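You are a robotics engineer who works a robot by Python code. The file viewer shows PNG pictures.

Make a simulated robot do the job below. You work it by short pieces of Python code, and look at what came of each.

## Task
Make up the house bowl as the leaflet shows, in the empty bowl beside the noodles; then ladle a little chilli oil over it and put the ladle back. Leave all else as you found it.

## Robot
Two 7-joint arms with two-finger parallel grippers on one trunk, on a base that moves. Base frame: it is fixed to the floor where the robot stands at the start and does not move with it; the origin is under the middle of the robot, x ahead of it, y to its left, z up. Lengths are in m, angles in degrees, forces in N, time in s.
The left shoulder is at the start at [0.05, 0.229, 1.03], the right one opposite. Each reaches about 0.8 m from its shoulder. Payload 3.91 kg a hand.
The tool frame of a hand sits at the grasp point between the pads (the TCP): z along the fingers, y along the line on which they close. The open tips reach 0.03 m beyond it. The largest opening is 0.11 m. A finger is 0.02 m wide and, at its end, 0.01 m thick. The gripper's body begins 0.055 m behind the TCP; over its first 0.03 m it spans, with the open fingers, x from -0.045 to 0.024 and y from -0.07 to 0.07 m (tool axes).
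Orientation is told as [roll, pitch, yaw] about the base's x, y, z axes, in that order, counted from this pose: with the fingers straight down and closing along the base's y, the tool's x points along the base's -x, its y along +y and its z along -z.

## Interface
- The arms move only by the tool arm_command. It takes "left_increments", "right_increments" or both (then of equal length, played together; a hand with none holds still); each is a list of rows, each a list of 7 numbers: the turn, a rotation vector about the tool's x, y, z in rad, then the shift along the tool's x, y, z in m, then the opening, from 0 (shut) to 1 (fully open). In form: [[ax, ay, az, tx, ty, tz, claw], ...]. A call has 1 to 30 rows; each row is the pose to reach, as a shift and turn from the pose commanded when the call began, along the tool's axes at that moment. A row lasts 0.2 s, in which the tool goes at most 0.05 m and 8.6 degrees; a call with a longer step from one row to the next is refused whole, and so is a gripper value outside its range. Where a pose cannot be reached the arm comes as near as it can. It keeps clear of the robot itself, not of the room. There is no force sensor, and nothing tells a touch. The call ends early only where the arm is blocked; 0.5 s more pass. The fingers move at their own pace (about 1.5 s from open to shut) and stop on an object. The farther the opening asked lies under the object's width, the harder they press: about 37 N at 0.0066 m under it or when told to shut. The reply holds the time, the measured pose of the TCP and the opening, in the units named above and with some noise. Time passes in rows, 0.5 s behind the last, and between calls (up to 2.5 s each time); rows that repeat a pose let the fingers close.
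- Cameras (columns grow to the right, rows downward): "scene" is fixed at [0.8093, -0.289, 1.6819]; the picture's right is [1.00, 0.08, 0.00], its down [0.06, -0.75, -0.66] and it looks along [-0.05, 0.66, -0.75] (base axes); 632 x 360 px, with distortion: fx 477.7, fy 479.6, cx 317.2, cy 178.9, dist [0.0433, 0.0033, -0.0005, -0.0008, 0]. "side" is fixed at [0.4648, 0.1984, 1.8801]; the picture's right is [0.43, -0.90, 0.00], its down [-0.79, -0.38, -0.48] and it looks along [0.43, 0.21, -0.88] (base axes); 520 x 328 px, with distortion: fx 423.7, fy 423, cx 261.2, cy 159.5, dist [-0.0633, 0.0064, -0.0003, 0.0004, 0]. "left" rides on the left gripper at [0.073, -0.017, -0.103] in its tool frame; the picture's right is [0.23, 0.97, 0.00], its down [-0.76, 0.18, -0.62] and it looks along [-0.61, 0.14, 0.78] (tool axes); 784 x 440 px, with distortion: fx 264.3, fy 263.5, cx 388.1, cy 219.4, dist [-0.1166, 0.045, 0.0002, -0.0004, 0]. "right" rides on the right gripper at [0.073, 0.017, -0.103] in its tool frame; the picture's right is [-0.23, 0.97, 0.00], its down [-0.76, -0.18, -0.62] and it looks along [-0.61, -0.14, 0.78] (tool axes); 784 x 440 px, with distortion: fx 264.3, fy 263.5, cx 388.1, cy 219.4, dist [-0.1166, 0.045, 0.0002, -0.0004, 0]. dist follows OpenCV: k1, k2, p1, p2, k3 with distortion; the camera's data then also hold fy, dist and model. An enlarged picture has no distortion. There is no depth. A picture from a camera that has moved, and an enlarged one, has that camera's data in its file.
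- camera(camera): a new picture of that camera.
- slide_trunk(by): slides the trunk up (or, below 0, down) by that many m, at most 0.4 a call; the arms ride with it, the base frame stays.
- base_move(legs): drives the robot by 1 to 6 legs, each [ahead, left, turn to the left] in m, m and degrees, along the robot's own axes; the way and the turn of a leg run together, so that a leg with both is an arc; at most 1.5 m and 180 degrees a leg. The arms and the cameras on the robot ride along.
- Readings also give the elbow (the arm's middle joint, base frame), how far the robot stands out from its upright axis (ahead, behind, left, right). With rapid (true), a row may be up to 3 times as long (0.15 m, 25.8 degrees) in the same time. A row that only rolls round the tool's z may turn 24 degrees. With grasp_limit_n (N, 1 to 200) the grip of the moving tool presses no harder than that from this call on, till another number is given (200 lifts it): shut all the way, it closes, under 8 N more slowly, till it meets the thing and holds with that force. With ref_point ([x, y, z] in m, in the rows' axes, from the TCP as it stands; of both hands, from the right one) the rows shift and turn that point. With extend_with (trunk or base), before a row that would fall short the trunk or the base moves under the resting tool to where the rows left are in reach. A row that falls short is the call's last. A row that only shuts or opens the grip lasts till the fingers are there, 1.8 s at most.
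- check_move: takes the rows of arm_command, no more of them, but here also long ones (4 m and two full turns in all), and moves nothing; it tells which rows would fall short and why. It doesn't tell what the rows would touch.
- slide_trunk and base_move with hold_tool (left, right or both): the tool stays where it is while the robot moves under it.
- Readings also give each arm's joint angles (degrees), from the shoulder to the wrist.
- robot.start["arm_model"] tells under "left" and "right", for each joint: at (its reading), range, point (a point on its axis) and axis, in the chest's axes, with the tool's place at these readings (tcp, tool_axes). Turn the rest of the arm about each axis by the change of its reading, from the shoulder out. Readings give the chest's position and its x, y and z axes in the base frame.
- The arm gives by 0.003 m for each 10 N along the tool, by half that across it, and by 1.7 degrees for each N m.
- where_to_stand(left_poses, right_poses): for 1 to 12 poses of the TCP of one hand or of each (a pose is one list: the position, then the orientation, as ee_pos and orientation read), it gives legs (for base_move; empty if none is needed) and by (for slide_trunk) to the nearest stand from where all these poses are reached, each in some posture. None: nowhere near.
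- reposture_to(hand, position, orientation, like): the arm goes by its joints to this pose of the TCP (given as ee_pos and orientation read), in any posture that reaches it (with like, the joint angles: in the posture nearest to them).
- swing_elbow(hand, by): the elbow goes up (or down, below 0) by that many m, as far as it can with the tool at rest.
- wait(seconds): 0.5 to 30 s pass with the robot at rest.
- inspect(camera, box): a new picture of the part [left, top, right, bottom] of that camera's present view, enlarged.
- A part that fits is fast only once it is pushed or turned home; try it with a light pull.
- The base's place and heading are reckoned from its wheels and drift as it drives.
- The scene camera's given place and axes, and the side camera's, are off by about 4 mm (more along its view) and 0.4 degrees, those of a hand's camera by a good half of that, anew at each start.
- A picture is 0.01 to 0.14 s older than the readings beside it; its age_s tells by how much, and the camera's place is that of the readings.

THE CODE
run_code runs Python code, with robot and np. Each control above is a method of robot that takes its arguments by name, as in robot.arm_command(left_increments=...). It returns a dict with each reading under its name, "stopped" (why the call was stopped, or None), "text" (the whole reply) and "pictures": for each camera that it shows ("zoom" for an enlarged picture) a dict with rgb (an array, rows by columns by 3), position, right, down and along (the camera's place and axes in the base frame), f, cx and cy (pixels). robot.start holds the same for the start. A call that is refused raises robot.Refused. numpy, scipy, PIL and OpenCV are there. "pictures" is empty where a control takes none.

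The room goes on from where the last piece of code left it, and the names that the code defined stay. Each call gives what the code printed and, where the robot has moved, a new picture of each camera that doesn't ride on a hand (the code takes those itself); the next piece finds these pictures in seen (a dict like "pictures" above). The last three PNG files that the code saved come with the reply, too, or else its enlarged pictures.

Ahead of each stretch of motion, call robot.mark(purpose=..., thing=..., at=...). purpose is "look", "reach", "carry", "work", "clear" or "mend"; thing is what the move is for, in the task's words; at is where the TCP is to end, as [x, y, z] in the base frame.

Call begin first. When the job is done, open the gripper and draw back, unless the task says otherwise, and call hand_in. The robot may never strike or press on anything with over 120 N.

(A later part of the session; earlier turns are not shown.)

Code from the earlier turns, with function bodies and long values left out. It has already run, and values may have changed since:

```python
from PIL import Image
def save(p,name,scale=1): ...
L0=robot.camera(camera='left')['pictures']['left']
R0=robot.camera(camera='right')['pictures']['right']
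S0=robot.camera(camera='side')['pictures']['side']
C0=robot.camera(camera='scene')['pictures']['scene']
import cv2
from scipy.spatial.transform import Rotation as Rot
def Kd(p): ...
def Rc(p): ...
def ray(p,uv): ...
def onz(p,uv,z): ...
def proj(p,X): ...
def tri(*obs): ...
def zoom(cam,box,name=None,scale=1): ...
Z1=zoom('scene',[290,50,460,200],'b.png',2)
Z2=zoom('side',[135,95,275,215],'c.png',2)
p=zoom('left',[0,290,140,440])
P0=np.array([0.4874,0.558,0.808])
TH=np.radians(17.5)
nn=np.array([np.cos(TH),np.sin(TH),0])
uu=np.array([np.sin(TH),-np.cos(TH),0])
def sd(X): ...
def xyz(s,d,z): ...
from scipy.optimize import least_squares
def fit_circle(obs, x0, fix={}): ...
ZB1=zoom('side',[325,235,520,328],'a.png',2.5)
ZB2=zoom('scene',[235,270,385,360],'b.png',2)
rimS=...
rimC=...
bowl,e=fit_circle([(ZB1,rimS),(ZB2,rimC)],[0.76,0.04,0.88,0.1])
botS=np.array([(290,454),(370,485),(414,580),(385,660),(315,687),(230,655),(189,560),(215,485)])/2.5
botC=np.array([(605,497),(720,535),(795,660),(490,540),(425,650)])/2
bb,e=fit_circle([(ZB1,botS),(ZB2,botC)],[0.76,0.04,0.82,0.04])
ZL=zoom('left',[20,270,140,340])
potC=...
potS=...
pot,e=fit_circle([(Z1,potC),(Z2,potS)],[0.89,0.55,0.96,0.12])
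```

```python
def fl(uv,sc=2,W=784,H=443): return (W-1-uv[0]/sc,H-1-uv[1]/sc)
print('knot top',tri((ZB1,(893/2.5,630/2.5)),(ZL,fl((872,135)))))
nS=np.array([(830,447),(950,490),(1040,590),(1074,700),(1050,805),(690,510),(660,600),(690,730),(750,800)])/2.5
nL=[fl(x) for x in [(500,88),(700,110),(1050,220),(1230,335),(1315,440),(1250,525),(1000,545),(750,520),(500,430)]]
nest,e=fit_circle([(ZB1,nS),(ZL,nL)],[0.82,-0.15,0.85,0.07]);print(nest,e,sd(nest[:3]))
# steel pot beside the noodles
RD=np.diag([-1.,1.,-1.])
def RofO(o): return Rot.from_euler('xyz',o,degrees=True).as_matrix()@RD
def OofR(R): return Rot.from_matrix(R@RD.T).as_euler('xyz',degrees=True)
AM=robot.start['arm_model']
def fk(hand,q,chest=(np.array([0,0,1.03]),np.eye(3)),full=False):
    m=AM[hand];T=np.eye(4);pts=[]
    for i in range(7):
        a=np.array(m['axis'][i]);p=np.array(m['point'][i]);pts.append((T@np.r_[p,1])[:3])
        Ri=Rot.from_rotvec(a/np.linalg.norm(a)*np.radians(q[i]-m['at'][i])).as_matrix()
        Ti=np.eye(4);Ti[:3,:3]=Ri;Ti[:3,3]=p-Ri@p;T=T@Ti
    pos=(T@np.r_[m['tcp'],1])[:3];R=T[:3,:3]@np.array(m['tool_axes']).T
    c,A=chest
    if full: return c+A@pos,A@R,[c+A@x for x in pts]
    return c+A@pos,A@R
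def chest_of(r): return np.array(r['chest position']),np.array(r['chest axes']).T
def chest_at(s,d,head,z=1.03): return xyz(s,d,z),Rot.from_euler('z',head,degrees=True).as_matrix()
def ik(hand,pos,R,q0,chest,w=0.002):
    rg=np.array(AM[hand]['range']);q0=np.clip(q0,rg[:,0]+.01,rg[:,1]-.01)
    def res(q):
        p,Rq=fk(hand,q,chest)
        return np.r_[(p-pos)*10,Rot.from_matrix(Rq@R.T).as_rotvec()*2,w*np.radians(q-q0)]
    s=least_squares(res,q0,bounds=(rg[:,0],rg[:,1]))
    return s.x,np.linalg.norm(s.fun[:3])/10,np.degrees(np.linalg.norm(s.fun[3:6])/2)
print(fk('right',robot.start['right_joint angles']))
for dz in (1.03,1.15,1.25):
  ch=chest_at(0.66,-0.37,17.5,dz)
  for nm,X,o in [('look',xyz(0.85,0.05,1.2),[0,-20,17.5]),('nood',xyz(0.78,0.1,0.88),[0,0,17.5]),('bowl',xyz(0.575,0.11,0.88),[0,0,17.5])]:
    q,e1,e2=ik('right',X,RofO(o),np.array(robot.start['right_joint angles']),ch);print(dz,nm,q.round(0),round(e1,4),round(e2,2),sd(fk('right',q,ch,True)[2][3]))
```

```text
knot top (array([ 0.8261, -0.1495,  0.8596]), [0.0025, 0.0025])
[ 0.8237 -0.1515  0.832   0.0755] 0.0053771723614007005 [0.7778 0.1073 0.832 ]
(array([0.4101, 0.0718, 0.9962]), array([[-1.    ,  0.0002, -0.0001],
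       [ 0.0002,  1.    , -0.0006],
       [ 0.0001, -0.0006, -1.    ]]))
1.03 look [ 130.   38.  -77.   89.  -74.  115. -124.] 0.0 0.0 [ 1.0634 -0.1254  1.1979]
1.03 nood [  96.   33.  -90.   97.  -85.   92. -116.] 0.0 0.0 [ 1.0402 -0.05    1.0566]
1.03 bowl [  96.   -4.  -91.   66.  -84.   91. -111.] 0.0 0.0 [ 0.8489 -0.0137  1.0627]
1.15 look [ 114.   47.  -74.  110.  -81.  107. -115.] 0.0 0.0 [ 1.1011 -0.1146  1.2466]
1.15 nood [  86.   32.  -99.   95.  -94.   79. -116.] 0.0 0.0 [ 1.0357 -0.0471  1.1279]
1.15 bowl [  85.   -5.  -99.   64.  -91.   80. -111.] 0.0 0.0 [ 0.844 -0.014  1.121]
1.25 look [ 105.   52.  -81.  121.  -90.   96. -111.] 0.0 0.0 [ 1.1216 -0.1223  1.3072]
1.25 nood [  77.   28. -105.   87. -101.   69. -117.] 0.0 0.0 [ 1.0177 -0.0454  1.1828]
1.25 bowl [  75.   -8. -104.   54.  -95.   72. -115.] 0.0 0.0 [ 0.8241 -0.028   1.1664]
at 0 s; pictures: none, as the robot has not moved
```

```python
from scipy.spatial.transform import Slerp
ST={'r':robot.start}
def upd(r):
    ST['r']=r
    if r.get('stopped'): print('STOPPED',r['stopped'])
    return r
def pose(hand):
    r=ST['r'];return np.array(r[hand+'_ee_pos'],float),RofO(r[hand+'_orientation'])
def show(hand=None):
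    r=ST['r']
    for h in ([hand] if hand else ['left','right']):
        print(h,'sd',sd(r[h+'_ee_pos']),'xyz',r[h+'_ee_pos'],'o',r[h+'_orientation'],'open',r[h+'_opening'],'q',r[h+'_joint angles'],'elbow',sd(r[h+'_elbow']))
    b=r['robot x, y, heading'];print('t',r['time_s'],'base',sd([b[0],b[1],0])[:2],b[2],'chest z',r['chest position'][2])
GR={'left':1.0,'right':1.0}
def densify(p0,R0,g0,wps,blend=0.04):
    # polyline through the waypoints with rounded corners -> dense samples (pos, R, grip)
    P=[p0]+[np.array(w[0],float) for w in wps];Rs=[R0];G=[g0]
    for w in wps:
        Rs.append(Rs[-1] if len(w)<2 or w[1] is None else w[1]);G.append(G[-1] if len(w)<3 or w[2] is None else w[2])
    P=np.array(P);n=len(P)
    L=np.array([max(np.linalg.norm(P[i+1]-P[i]),Rot.from_matrix(Rs[i+1]@Rs[i].T).magnitude()*0.3,1e-4) for i in range(n-1)])
    c=np.r_[0,np.cumsum(L)];t=np.linspace(0,c[-1],600)
    pos=np.array([np.interp(t,c,P[:,k]) for k in range(3)]).T
    for i in range(1,n-1):
        b=min(blend,L[i-1]*0.5,L[i]*0.5)
        if b<=1e-4: continue
        A=P[i]+(P[i-1]-P[i])*b/L[i-1];B=P[i]+(P[i+1]-P[i])*b/L[i]
        m=(t>c[i]-b)&(t<c[i]+b);x=((t[m]-c[i]+b)/(2*b))[:,None]
        pos[m]=(1-x)**2*A+2*x*(1-x)*P[i]+x**2*B
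    rot=Slerp(c,Rot.from_matrix(np.array(Rs)))(np.clip(t,0,c[-1]))
    return pos,rot,np.interp(t,c,G)
def plan(hand,wps,v=0.04,w=7.0,blend=0.04,vend=None,vstart=None,start=None,acc=0.014,dend=0.0):
    p0,R0=start if start is not None else pose(hand)
    pos,rot,g=densify(p0,R0,GR[hand],wps,blend)
    dl=np.maximum(np.linalg.norm(np.diff(pos,axis=0),axis=1),(rot[1:]*rot[:-1].inv()).magnitude()*v/np.radians(w))
    s=np.r_[0,np.cumsum(dl+1e-9)];S=s[-1]
    ve=vend or 0.006;vs=vstart or 0.008
    sm=0.5*(s[1:]+s[:-1])
    vv=np.minimum(v,np.minimum(np.sqrt(vs**2+2*acc*sm),np.sqrt(ve**2+2*acc*np.maximum(S-sm-dend,0))))
    T=np.r_[0,np.cumsum((dl+1e-9)/vv)];N=max(1,int(np.ceil(T[-1])))
    idx=np.interp(np.linspace(0,T[-1],N+1)[1:],T,np.arange(len(T)))
    sl=Slerp(np.arange(len(T)),rot)
    return [(np.array([np.interp(i,np.arange(len(T)),pos[:,k]) for k in range(3)]),sl([i])[0].as_matrix(),float(np.interp(i,np.arange(len(T)),g))) for i in idx],(p0,R0)
def torows(tr,st):
    p0,R0=st
    return [[*Rot.from_matrix(R0.T@R).as_rotvec(),*(R0.T@(p-p0)),float(np.clip(g,0,1))] for p,R,g in tr]
def rowsf(rows): return [[float(x) for x in r] for r in rows]
CMD={}
def run(hand,tr,st,**kw):
    while tr:
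        n=len(tr) if len(tr)<=30 else min(30,int(np.ceil(len(tr)/np.ceil(len(tr)/30))))
        part,tr=tr[:n],tr[n:]
        r=upd(robot.arm_command(**{hand+'_increments':rowsf(torows(part,st))},**kw))
        GR[hand]=part[-1][2];st=(part[-1][0],part[-1][1]);CMD[hand]=st
        if r.get('stopped'): print(r['text']);CMD.pop(hand);return r
    return r
def go(hand,wps,v=0.04,w=7.0,blend=0.04,vend=None,vstart=None,dend=0.0,cmd=True,**kw):
    st=None
    if cmd and hand in CMD and np.linalg.norm(CMD[hand][0]-pose(hand)[0])<0.012: st=CMD[hand]
    tr,st=plan(hand,wps,v,w,blend,vend,vstart,start=st,dend=dend)
    return run(hand,tr,st,**kw)
def chk(hand,wps,**kw):
    tr,st=plan(hand,wps,**kw)
    if len(tr)>30: tr=[tr[int(i)] for i in np.linspace(0,len(tr)-1,30)]
    r=robot.check_move(**{hand+'_increments':rowsf(torows(tr,st))});print(len(tr),r['text'])
def cam(hand,name=None,scale=2):
    p=robot.camera(camera=hand)['pictures'][hand]
    if name: Image.fromarray(p['rgb'][::-1,::-1]).resize((784*scale,440*scale),Image.LANCZOS).save(name)
    return p
def hz(hand,box,name=None):
    # box in the flipped, doubled picture
    l,t,r_,b=box
    p=robot.inspect(camera=hand,box=[int(784-r_/2),int(440-b/2),int(784-l/2),int(440-t/2)])['pictures']['zoom']
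    if name: Image.fromarray(p['rgb'][::-1,::-1]).resize((p['rgb'].shape[1]*2,p['rgb'].shape[0]*2),Image.LANCZOS).save(name)
    return p
def F(p,uv,sc=2):
    H,W=p['rgb'].shape[:2];return (W-0.5-(uv[0]+0.5)/sc,H-0.5-(uv[1]+0.5)/sc)
robot.mark(purpose='look',thing='toppings for the house bowl',at=[0.43,-0.12,1.25])
upd(robot.slide_trunk(by=0.15));show()
chk('right',[([0.43,-0.12,1.25],RofO([0,-30,0]))])
```

```text
left sd [ 0.112  -0.2485  1.1576] xyz [0.2841, 0.3765, 1.1576] o [-0.1, 0.0, -0.2] open 0.11 q [1.7, 95.6, 31.6, 123.4, 114.8, -113.7, 40.2] elbow [-0.1085 -0.4103  1.2196]
right sd [ 0.4397 -0.2207  1.146 ] xyz [0.4091, 0.0723, 1.146] o [0.0, 0.0, 0.0] open 0.11 q [107.2, 1.1, -81.8, 79.3, -74.3, 101.2, -98.9] elbow [ 0.6952 -0.3679  1.2715]
t 2.4 base [ 0.3877 -0.6349] -0.0 chest z 1.1765
8 every row is in reach
at 2 s; pictures: scene, side
```

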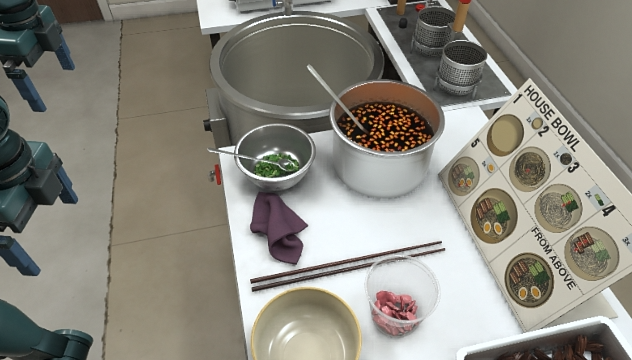

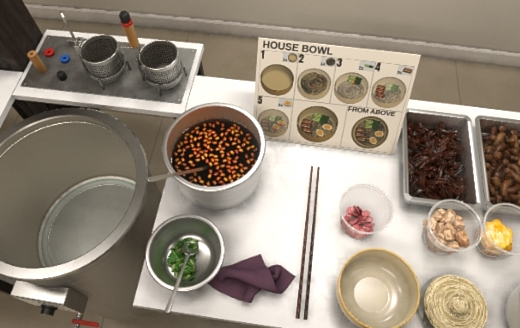

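```python
robot.mark(purpose='look',thing='toppings for the house bowl',at=[0.49,-0.17,1.24])
go('right',[([0.49,-0.17,1.24],RofO([0,-28,0]))]);show('right')
R1=cam('right','a.png')
```

```text
right sd [ 0.6964 -0.2152  1.2411] xyz [0.4916, -0.1709, 1.2411] o [0.2, -28.1, 0.2] open 0.11 q [114.3, 40.4, -78.8, 99.9, -91.3, 99.0, -121.0] elbow [ 0.8644 -0.4955  1.2872]
t 4.6 base [ 0.3877 -0.6349] -0.0 chest z 1.1822
at 5 s; pictures: scene, side, a.png
```

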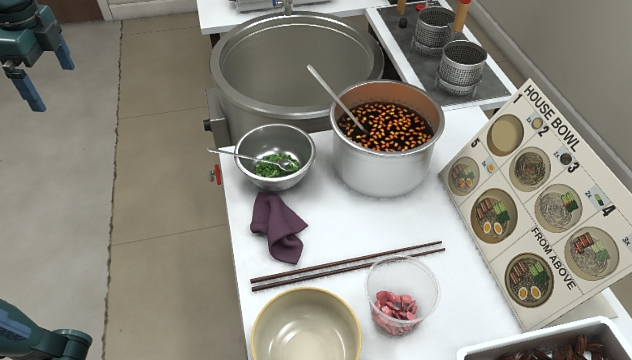

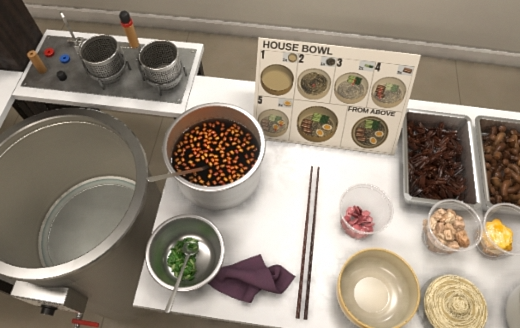

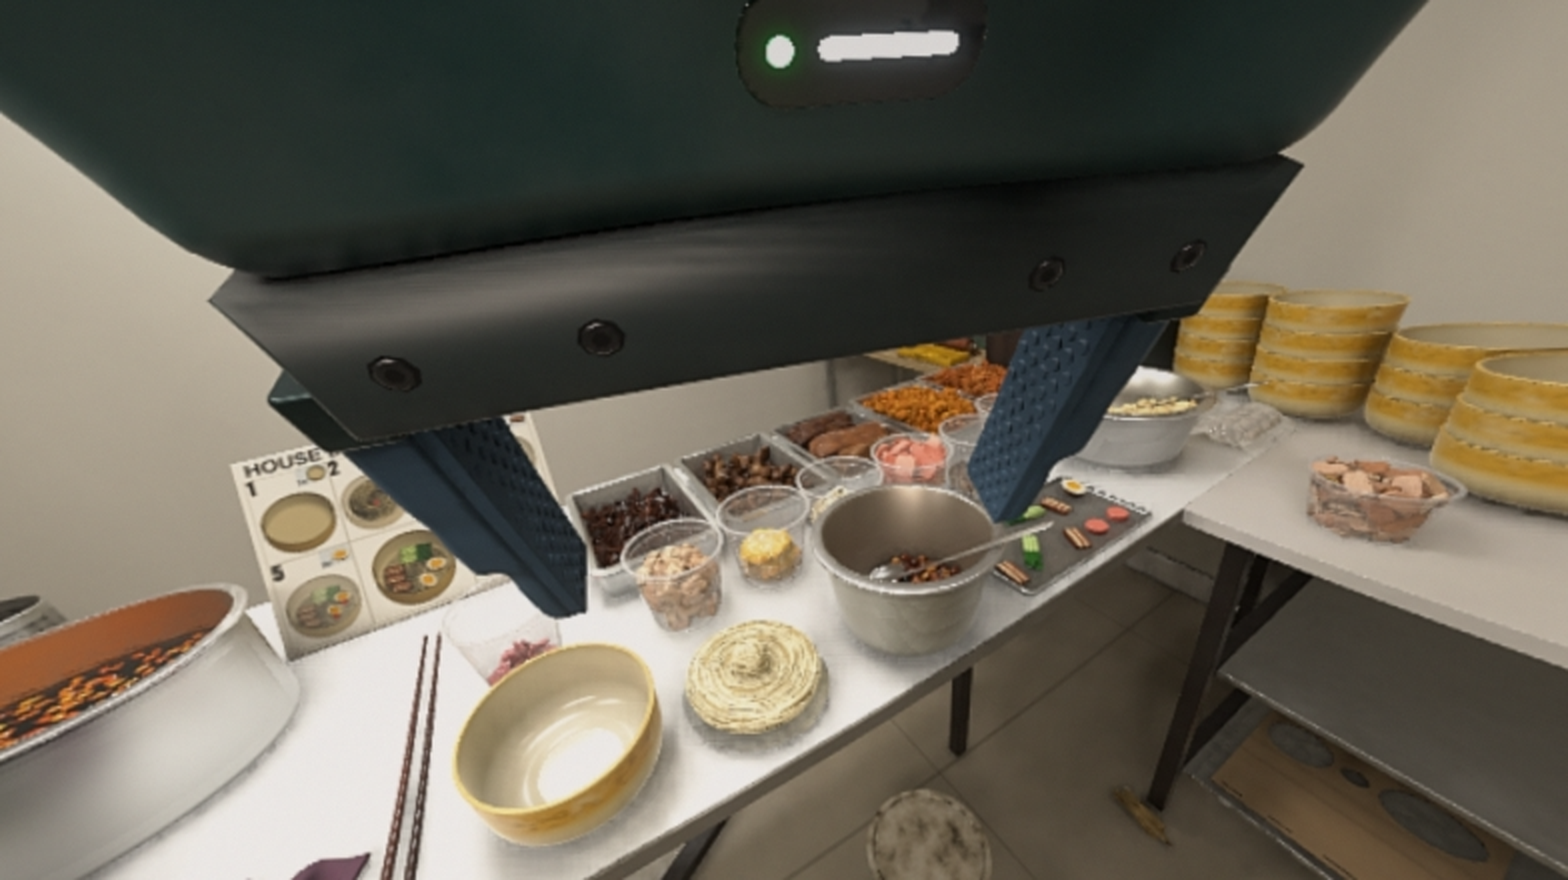

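```python
ZT1=hz('right',[940,450,1200,610],'a.png')
ZN1=hz('right',[600,590,880,750],'b.png')
ZP1=hz('right',[740,460,1100,670],'c.png')
for nm,uv in dict(tray_fl=(1030,594),tray_fr=(1152,514),tray_br=(1062,476),pork1=(1012,573),green1=(1032,550),pork2=(1077,538),egg=(1074,487),corner=(1185,513),side_edge=(1560,660),pot=(905,600)).items(): print(nm,sd(onz(R1,F(R1,uv),0.815)))
```

```text
tray_fl [1.1281 0.0162 0.815 ]
tray_fr [1.4215 0.0196 0.815 ]
tray_br [1.4234 0.1839 0.815 ]
pork1 [1.1436 0.0588 0.815 ]
green1 [1.206  0.0759 0.815 ]
pork2 [1.2797 0.0538 0.815 ]
egg [1.4052 0.1469 0.815 ]
corner [ 1.4613 -0.0104  0.815 ]
side_edge [ 1.4466 -0.3296  0.815 ]
pot [0.9938 0.1057 0.815 ]
at 5 s; pictures: a.png, b.png, c.png
```

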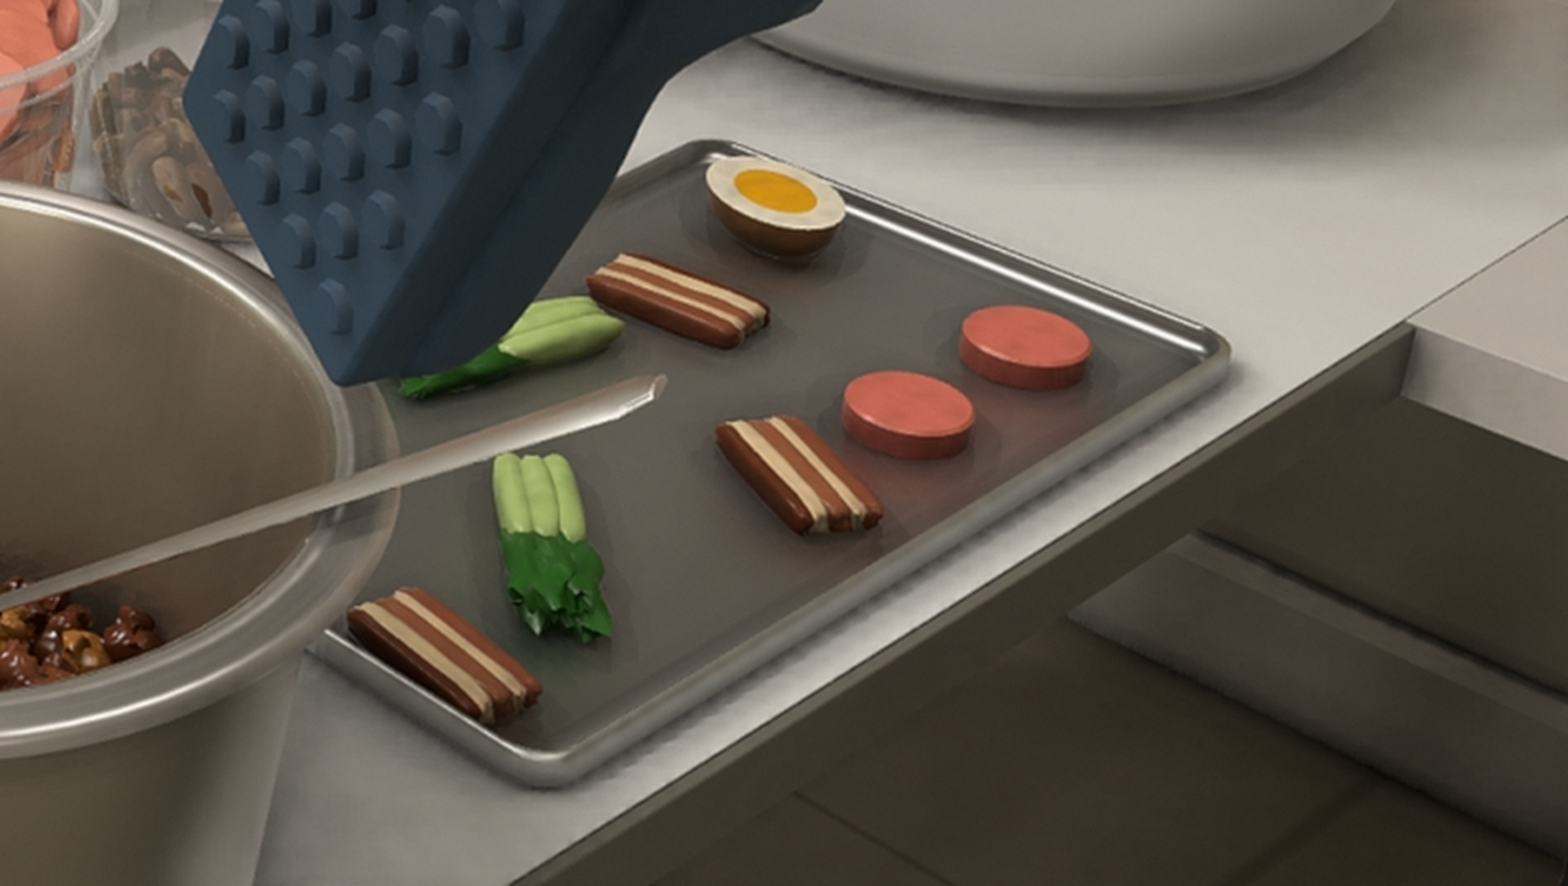

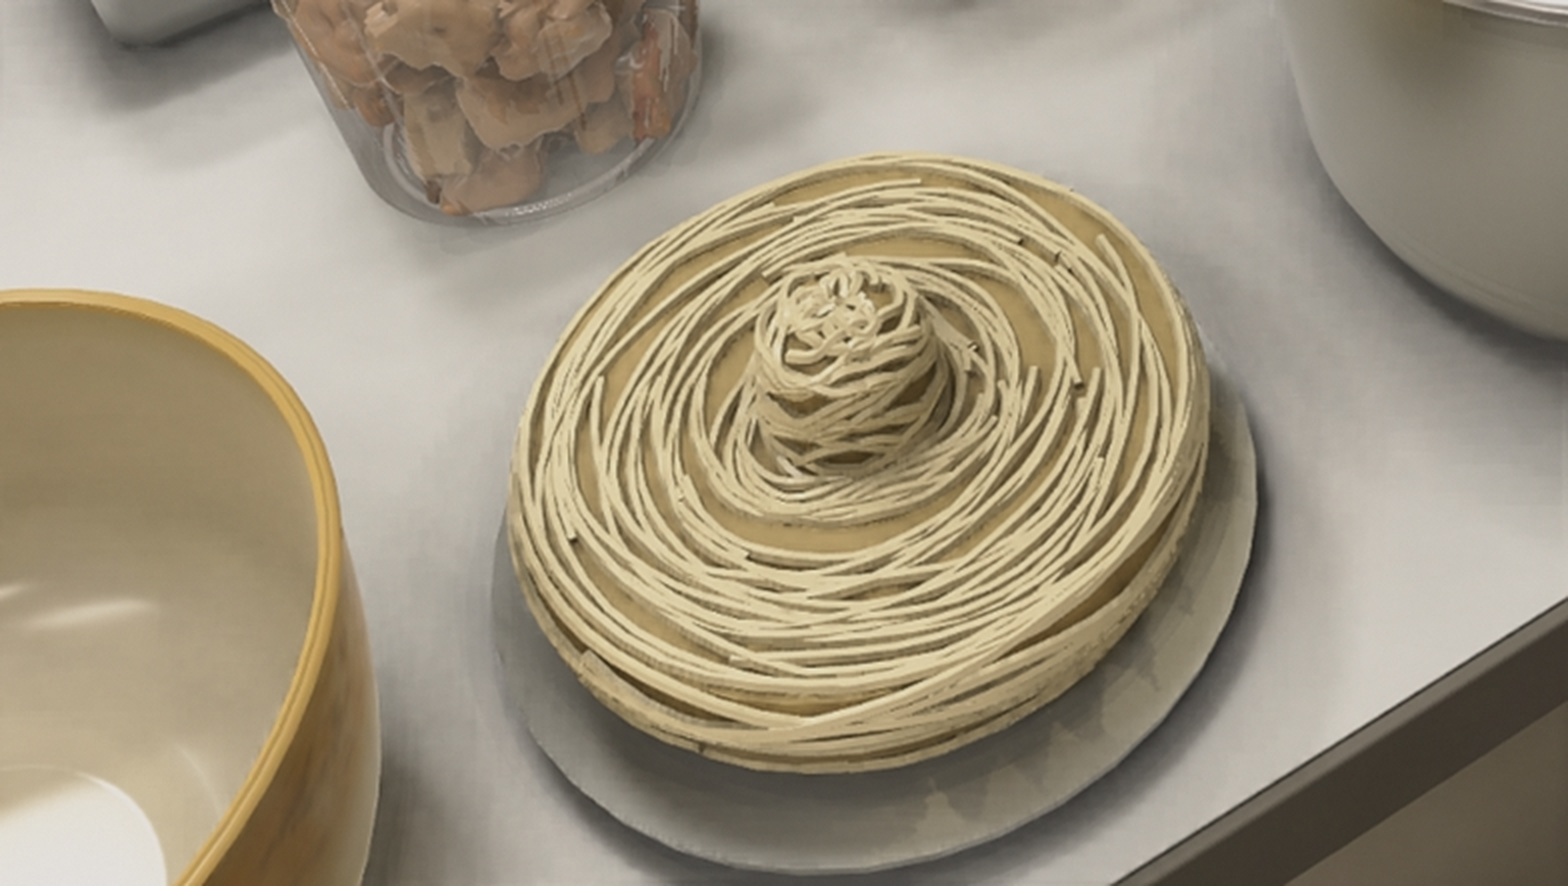

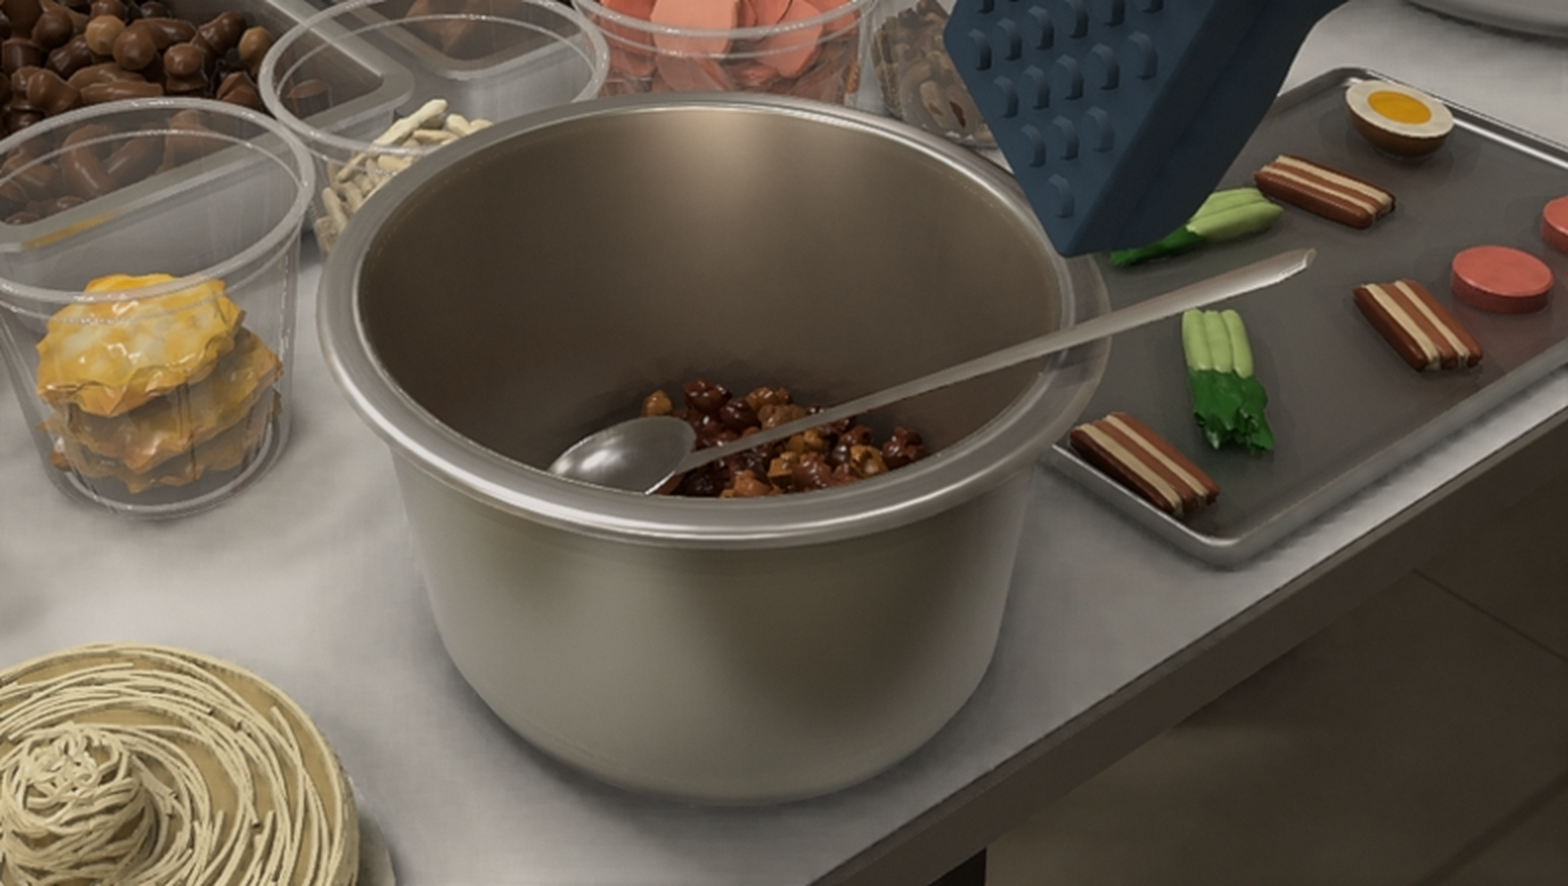

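```python
print('knot top',tri((ZB1,(893/2.5,630/2.5)),(ZL,fl((872,135))),(ZN1,F(ZN1,(835,303)))))
print('knot top',tri((ZB1,(893/2.5,630/2.5)),(ZN1,F(ZN1,(835,303)))))
nR=[F(ZN1,x) for x in [(900,153),(1070,190),(1170,290),(1205,400),(1130,570),(980,690),(780,725),(600,640),(515,480),(570,330),(720,205)]]
nest,e=fit_circle([(ZB1,nS),(ZL,nL),(ZN1,nR)],[0.82,-0.15,0.85,0.07]);print('nest',nest,e,sd(nest[:3]))
rimR=[F(R1,x) for x in [(600,644),(640,660),(656,700),(635,755),(580,795),(520,812),(470,795),(453,760),(470,712),(530,665)]]
print('bowl',fit_circle([(ZB1,rimS),(ZB2,rimC),(R1,rimR)],[0.76,0.04,0.88,0.1]), fit_circle([(R1,rimR)],[0.76,0.04,0.88,0.1],{2:0.8954}))
spR=[F(ZP1,x) for x in [(720,92),(900,120),(1050,210),(1110,330),(1050,445),(900,520),(720,545),(520,515),(370,420),(318,300),(380,190),(540,112)]]
for z in (0.9,0.92,0.94,0.96): c,e=fit_circle([(ZP1,spR)],[0.9,-0.35,z,0.1],{2:z});print('steel pot',sd(c[:3]),c[3],e)
spB=[F(ZP1,x) for x in [(440,625),(520,730),(640,790),(770,803),(900,760),(985,680)]]
c,e=fit_circle([(ZP1,spB)],[0.9,-0.35,0.81,0.1],{2:0.815});print('steel pot base',sd(c[:3]),c[3],e)
for z in (0.95,0.98,1.01,1.04): print('spoon end',sd(onz(ZP1,F(ZP1,(1312,255)),z)))
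q0=np.array(ST['r']['right_joint angles'])
for (s_,d_,hd,zc) in [(0.73,-0.29,17.5,1.13),(0.73,-0.29,17.5,1.18),(0.75,-0.32,27.5,1.13),(0.78,-0.33,37.5,1.13)]:
  ch=chest_at(s_,d_,hd,zc);print(s_,d_,hd,zc)
  for nm,X,o in [('nood',xyz(0.78,0.1,0.88),[0,0,17.5]),('pork in',xyz(0.53,0.11,0.875),[0,0,17.5]),('green in',xyz(0.58,0.16,0.875),[0,0,107.5]),('egg',xyz(1.405,0.147,0.84),[0,0,17.5]),('green',xyz(1.2,0.07,0.84),[0,0,-20])]:
    q,e1,e2=ik('right',X,RofO(o),q0,ch);print('  ',nm,q.round(0),round(e1,4),round(e2,2),sd(fk('right',q,ch,True)[2][3]))
```

```text
knot top (array([ 0.8247, -0.1476,  0.8608]), [0.0034, 0.002, 0.0017])
knot top (array([ 0.8215, -0.1476,  0.8651]), [0.002, 0.002])
nest [ 0.8223 -0.1495  0.8329  0.0754] 0.0053105474233931665 [0.7754 0.1066 0.8329]
bowl (array([0.7648, 0.0429, 0.8838, 0.0954]), np.float64(0.008071668611299251)) (array([0.75  , 0.0374, 0.8954, 0.0916]), np.float64(0.00471207629990146))
steel pot [1.0193 0.1369 0.9   ] 0.12511975496595168 0.0020116563708076907
steel pot [1.0007 0.114  0.92  ] 0.11883864449744885 0.0019106985828727108
steel pot [0.982  0.0912 0.94  ] 0.11255753148321312 0.0018096787853916635
steel pot [0.9634 0.0684 0.96  ] 0.10627641903168923 0.001708692821941693
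steel pot base [0.9902 0.0995 0.815 ] 0.08720644111298011 0.001097785811409499
spoon end [ 1.1109 -0.0127  0.95  ]
spoon end [ 1.071 -0.039  0.98 ]
spoon end [ 1.0311 -0.0652  1.01  ]
spoon end [ 0.9912 -0.0915  1.04  ]
0.73 -0.29 17.5 1.13
   nood [ 84.  26. -94. 109. -97.  85. -96.] 0.0 0.0 [1.0745 0.0466 1.0981]
   pork in [  82.  -23.  -94.   56.  -96.   85. -101.] 0.0 0.0 [0.8199 0.035  1.0911]
   green in [  95.  -12. -109.   76.  -90.   69. -172.] 0.0249 13.88 [0.8779 0.0591 1.1513]
   egg [ 107.   74. -136.   69.  -90.   59. -172.] 0.0342 19.01 [ 1.2532 -0.1416  1.1452]
   green [  87.   88. -105.  104.  -95.   72. -125.] 0.0 0.0 [ 1.2678 -0.2077  1.1229]
0.73 -0.29 17.5 1.18
   nood [  78.   25.  -97.  106. -104.   82.  -97.] 0.0 0.0 [1.0711 0.0432 1.1189]
   pork in [  72.  -23.  -90.   53. -108.   85. -103.] 0.0015 0.4 [0.8195 0.0236 1.0933]
   green in [  93.  -14. -117.   73.  -90.   61. -172.] 0.0241 13.67 [0.8653 0.056  1.1868]
   egg [  94.   72. -130.   65.  -90.   52. -172.] 0.0341 18.89 [ 1.2488 -0.1283  1.1748]
   green [  81.   84. -108.  101.  -96.   64. -124.] 0.0 0.0 [ 1.2653 -0.1903  1.1656]
0.75 -0.32 27.5 1.13
   nood [ 84.  34. -94. 109. -97.  85. -94.] 0.0 0.0 [1.0761 0.0583 1.1008]
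   pork in [  83.  -14.  -92.   56.  -96.   85. -100.] 0.0 0.0 [0.8214 0.0406 1.0906]
   green in [  95.   -3. -109.   75.  -90.   70. -172.] 0.0237 13.09 [0.8798 0.0666 1.1481]
   egg [ 122.   86. -147.   70.  -94.   63. -172.] 0.0317 17.97 [ 1.2645 -0.1423  1.1326]
   green [  90.   99. -108.  107.  -96.   72. -123.] 0.0 0.0 [ 1.2763 -0.2052  1.1239]
0.78 -0.33 37.5 1.13
   nood [ 84.  42. -94. 113. -97.  84. -88.] 0.0 0.0 [1.0785 0.0881 1.1037]
   pork in [ 83.  -6. -92.  59. -96.  86. -95.] 0.0 0.0 [0.8258 0.0631 1.0905]
   green in [  93.    5. -107.   75.  -90.   72. -172.] 0.0193 10.49 [0.8819 0.0904 1.141 ]
   egg [  58.  102.  -88.   77.  -90.   60. -172.] 0.0274 15.96 [ 1.2794 -0.1329  1.1529]
   green [  92.  113. -111.  114.  -99.   73. -121.] 0.0 0.0 [ 1.2885 -0.2033  1.1184]
at 5 s; pictures: none, as the robot has not moved
```

```python
ZF=zoom('side',[327,104,414,158]);ZG=zoom('scene',[478,232,584,322])
TL=tri((S0,(647/2.5,94/2.5)),(C0,(530,79)))[0]
BL=onz(C0,(877/2,350/2),0.812);BR=onz(C0,(1047/2,660/2),0.812);BR2=onz(S0,(985/2.5,386/2.5),0.812)
print(TL,BL,BR,BR2)
ex=(BR-BL)/np.linalg.norm(BR-BL);ey=TL-BL;ey-=ex*(ey@ex);ey/=np.linalg.norm(ey)
def rect(p,o,ex,ey,x0,x1,y0,y1,res):
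    xs=np.arange(x0,x1,res);ys=np.arange(y1,y0,-res)
    X,Y=np.meshgrid(xs,ys);Pp=o+X[...,None]*ex+Y[...,None]*ey
    uv=proj(p,Pp.reshape(-1,3)).reshape(len(ys),len(xs),2).astype(np.float32)
    return cv2.remap(p['rgb'],uv[...,0],uv[...,1],cv2.INTER_CUBIC)
print(np.linalg.norm(BR-BL))
A=rect(ZF,BL,ex,ey,0.24,0.40,0.0,0.15,0.0002);B=rect(ZG,BL,ex,ey,0.24,0.40,0.0,0.15,0.0002)
Image.fromarray(np.hstack([A,B])).save('a.png')
```

```text
[1.1851 0.5517 1.0696] [1.043  0.5043 0.812 ] [1.1661 0.1244 0.812 ] [1.1735 0.1103 0.812 ]
0.39928216224551316
at 5 s; pictures: a.png
```

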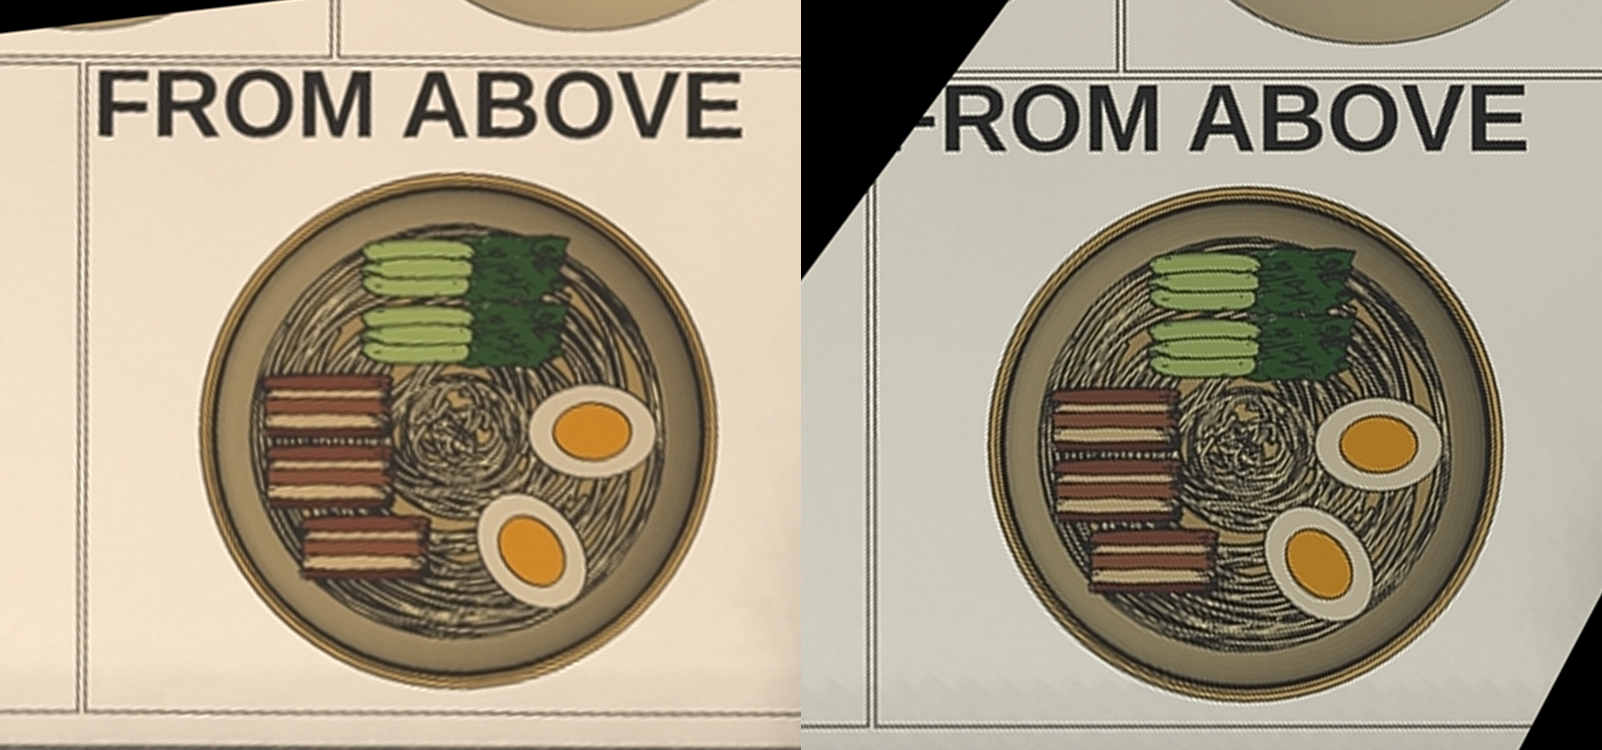

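```python
L1=cam('left','a.png')
ZK=hz('right',[760,700,1200,880],'b.png')
```

```text
at 5 s; pictures: a.png, b.png
```

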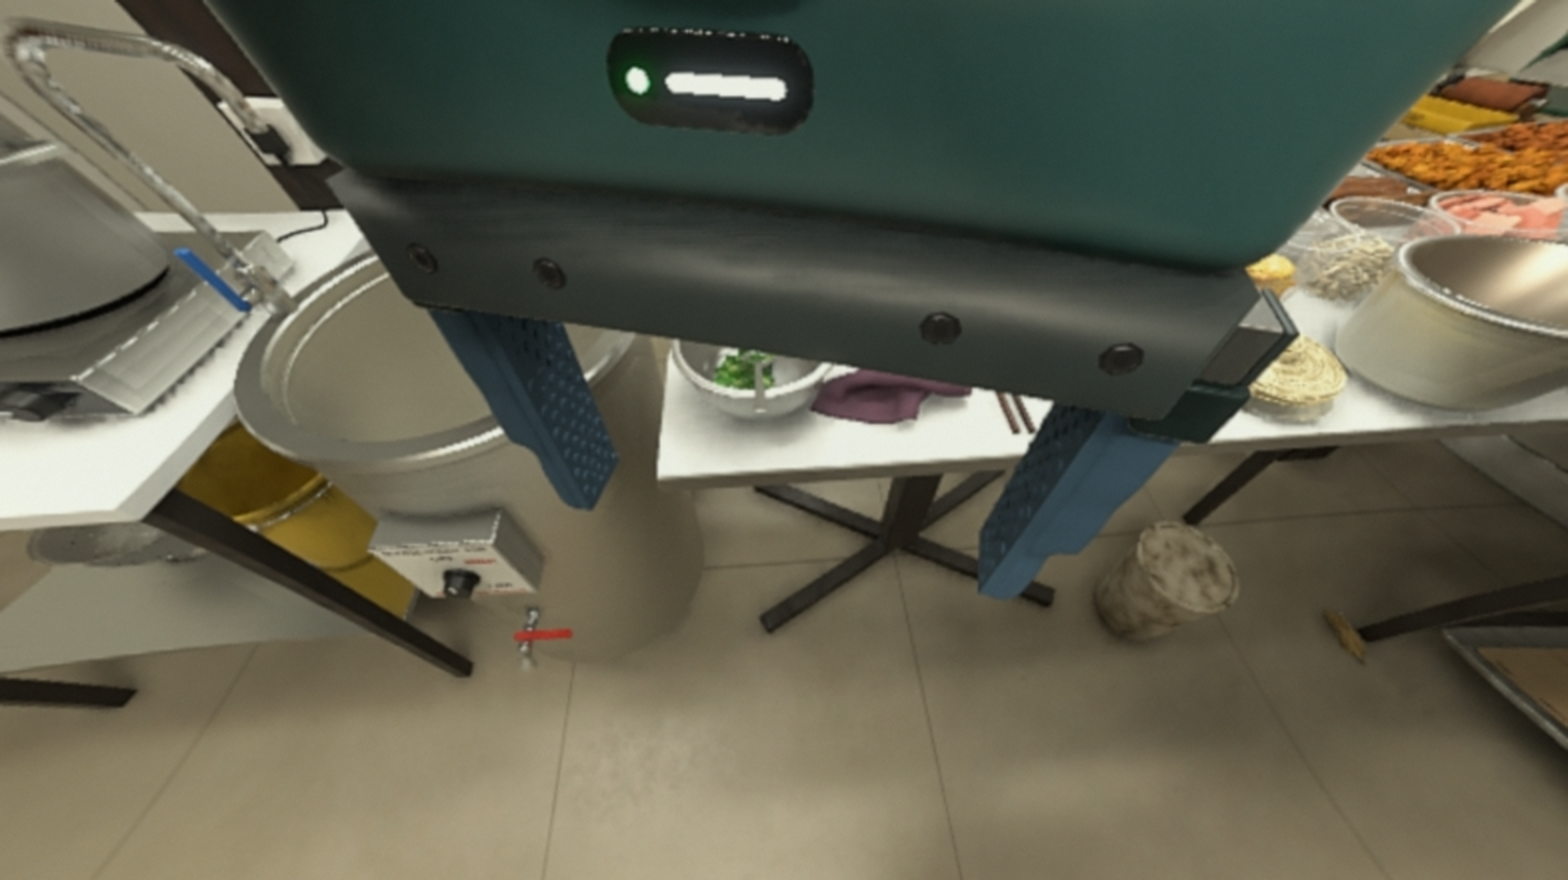

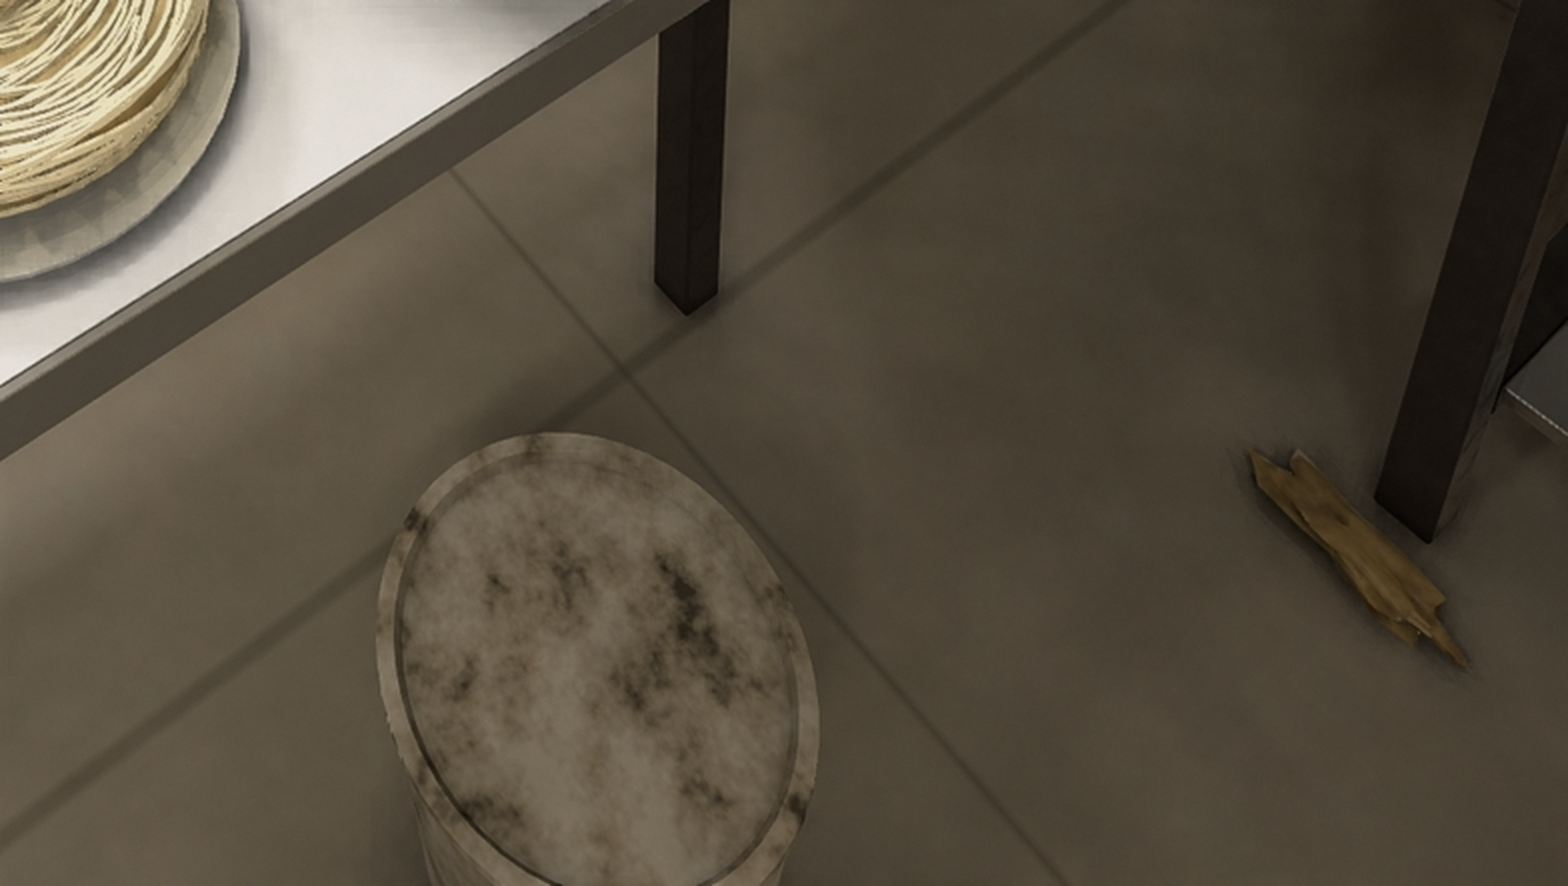

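```python
kR=[F(ZK,x) for x in [(550,432),(700,480),(795,620),(818,740),(780,850),(500,875),(400,760),(377,640),(420,510)]]
kL=[F(L1,x) for x in [(1165,522),(1210,535),(1238,580),(1215,612),(1170,602),(1138,555)]]
c,e=fit_circle([(ZK,kR),(L1,kL)],[0.9,-0.4,0.25,0.1]);print(sd(c[:3]),c[3],e)
for uv in [(1130,640),(1100,610),(1165,632)]: print(sd(onz(L1,F(L1,uv),0.0)))
print(sd(onz(ZK,F(ZK,(1430,542)),0)),sd(onz(ZK,F(ZK,(1470,668)),0)))
```

```text
[1.0178 0.0758 0.2286] 0.11000465033309625 0.005877231707182948
[ 0.9644 -0.0139  0.    ]
[0.9203 0.0676 0.    ]
[ 1.0637 -0.0051  0.    ]
[ 1.5817 -0.0697  0.    ] [ 1.5301 -0.118  -0.    ]
at 5 s; pictures: none, as the robot has not moved
```

```python
for z in (0.05,0.15,0.3): print(onz(L0,(313,1),z), proj(L0,[[0.295,0.295,z],[0.209,0.209,z]]))
ch=chest_at(0.745,-0.325,27.5,1.15)
for nm,X,ps in [('nood',xyz(0.775,0.107,0.87),-20),('nood in',xyz(0.575,0.11,0.88),-20),('pork in',xyz(0.528,0.12,0.875),-90),('green in',xyz(0.58,0.17,0.875),-90),('egg in',xyz(0.6,0.065,0.875),-150),('egg',xyz(1.405,0.147,0.84),-30),('egg',xyz(1.405,0.147,0.84),-180),('green',xyz(1.2,0.07,0.84),-35),('green',xyz(1.2,0.07,0.84),-215),('green2',xyz(1.27,0.15,0.84),-90),('green2',xyz(1.27,0.15,0.84),-270),('pork',xyz(1.144,0.06,0.84),0),('pork',xyz(1.144,0.06,0.84),-180),('pork',xyz(1.28,0.054,0.84),-15)]:
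    qq=np.array([90,40,-95,90,-95,80,np.clip(-130-ps,-170,170)])
    q,e1,e2=ik('right',X,RofO([0,0,17.5+ps]),qq,ch);print('  ',nm,ps,q.round(0),round(e1,4),round(e2,2),sd(fk('right',q,ch,True)[2][3]))
```

```text
[0.2104 0.1081 0.05  ] [[365.3164  44.102 ]
 [344.1145   8.5928]]
[0.2105 0.1316 0.15  ] [[363.0306  46.4076]
 [339.4186   7.289 ]]
[0.2106 0.1668 0.3   ] [[358.5988  50.8865]
 [330.1471   4.7205]]
   nood -20 [ 83.  33. -98. 106. -99.  80. -76.] 0.0 0.0 [1.0659 0.0545 1.1147]
   nood in -20 [ 83.  -4. -96.  69. -95.  82. -76.] 0.0 0.0 [0.8682 0.0576 1.1109]
   pork in -90 [ 82. -15. -96.  51. -94.  82. -13.] 0.0 0.0 [0.8128 0.033  1.1063]
   green in -90 [ 82.  -7. -95.  53. -93.  82. -20.] 0.0 0.0 [0.8531 0.0519 1.108 ]
   egg in -150 [ 82.   2. -97.  85. -97.  82.  64.] 0.0 0.0 [0.8977 0.0649 1.107 ]
   egg -30 [  50.   77.  -62.   45.  -90.   74. -172.] 0.01 4.04 [ 1.2439 -0.1149  1.1025]
   egg -180 [ 68.  73. -91.  31. -75.  74. -33.] 0.0 0.0 [ 1.2296 -0.084   1.1091]
   green -35 [  81.   96. -104.  104.  -95.   67. -126.] 0.0 0.0 [ 1.2701 -0.1977  1.1474]
   green -215 [  81.   96. -104.  104.  -95.   67.   54.] 0.0 0.0 [ 1.2701 -0.1977  1.1474]
   green2 -90 [  80.   83. -102.   75.  -85.   69.  -89.] 0.0 0.0 [ 1.2537 -0.1306  1.1365]
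   green2 -270 [  80.   83. -102.   75.  -85.   69.   91.] 0.0 0.0 [ 1.2537 -0.1306  1.1365]
   pork 0 [  81.   95. -104.  114.  -99.   68. -149.] 0.0 0.0 [ 1.2687 -0.1878  1.1459]
   pork -180 [  81.   95. -104.  114.  -99.   68.   31.] 0.0 0.0 [ 1.2687 -0.1878  1.1459]
   pork -15 [  82.  101. -106.   94.  -90.   66. -162.] 0.0 0.0 [ 1.2721 -0.2215  1.1501]
at 5 s; pictures: none, as the robot has not moved
```

```python
def leg_to(s,d,head):
    b=ST['r']['robot x, y, heading'];X=xyz(s,d,0)[:2]-np.array(b[:2]);h=np.radians(b[2]);th=np.radians(head-b[2])
    X=np.array([[np.cos(h),np.sin(h)],[-np.sin(h),np.cos(h)]])@X
    if abs(th)>1e-4:
        V=np.array([[np.sin(th),-(1-np.cos(th))],[1-np.cos(th),np.sin(th)]])/th;X=np.linalg.solve(V,X)
    return [float(X[0]),float(X[1]),float(np.degrees(th))]
lg=leg_to(0.75,-0.315,27.5);print(lg)
robot.mark(purpose='reach',thing='noodles',at=[float(x) for x in xyz(0.83,0.197,1.24)])
r=upd(robot.base_move(legs=[lg]));CMD.clear();print(r['text']);show()
R2=cam('right','a.png')
```

```text
[0.3461998898025611, -0.34386040705625476, 27.5]
time_s: 8.1
left_ee_pos: [0.5067, 0.2157, 1.1582]
left_orientation: [-0.1, 0.0, 26.5]
left_opening: 0.11
left_joint angles: [1.6, 95.0, 31.3, 123.9, 114.2, -113.7, 40.3]
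left_elbow: [0.2416, 0.2651, 1.2193]
right_ee_pos: [0.9338, -0.1802, 1.2418]
right_orientation: [0.0, -28.2, 26.6]
right_opening: 0.11
right_joint angles: [114.3, 40.3, -78.8, 99.9, -91.3, 99.1, -120.9]
right_elbow: [0.8503, -0.4949, 1.2904]
trunk travel left (down, up): [-0.402, 0.101]
robot x, y, heading: [0.4197, -0.2436, 26.5]
stands out: [0.515, 0.295, 0.601, 0.481]
chest position: [0.4181, -0.2478, 1.1804]
chest axes: [[0.8949, 0.4462, 0.0001], [-0.4462, 0.8949, 0.0002], [0.0, -0.0002, 1.0]]
left sd [ 0.3323 -0.0845  1.1582] xyz [0.5067, 0.2157, 1.1582] o [-0.1, 0.0, 26.5] open 0.11 q [1.6, 95.0, 31.3, 123.9, 114.2, -113.7, 40.3] elbow [ 0.2054 -0.3225  1.2193]
right sd [0.8383 0.2038 1.2418] xyz [0.9338, -0.1802, 1.2418] o [0.0, -28.2, 26.6] open 0.11 q [114.3, 40.3, -78.8, 99.9, -91.3, 99.1, -120.9] elbow [1.1133 0.0295 1.2904]
t 8.1 base [ 0.7441 -0.3056] 26.5 chest z 1.1804
at 8 s; pictures: scene, side, a.png
```

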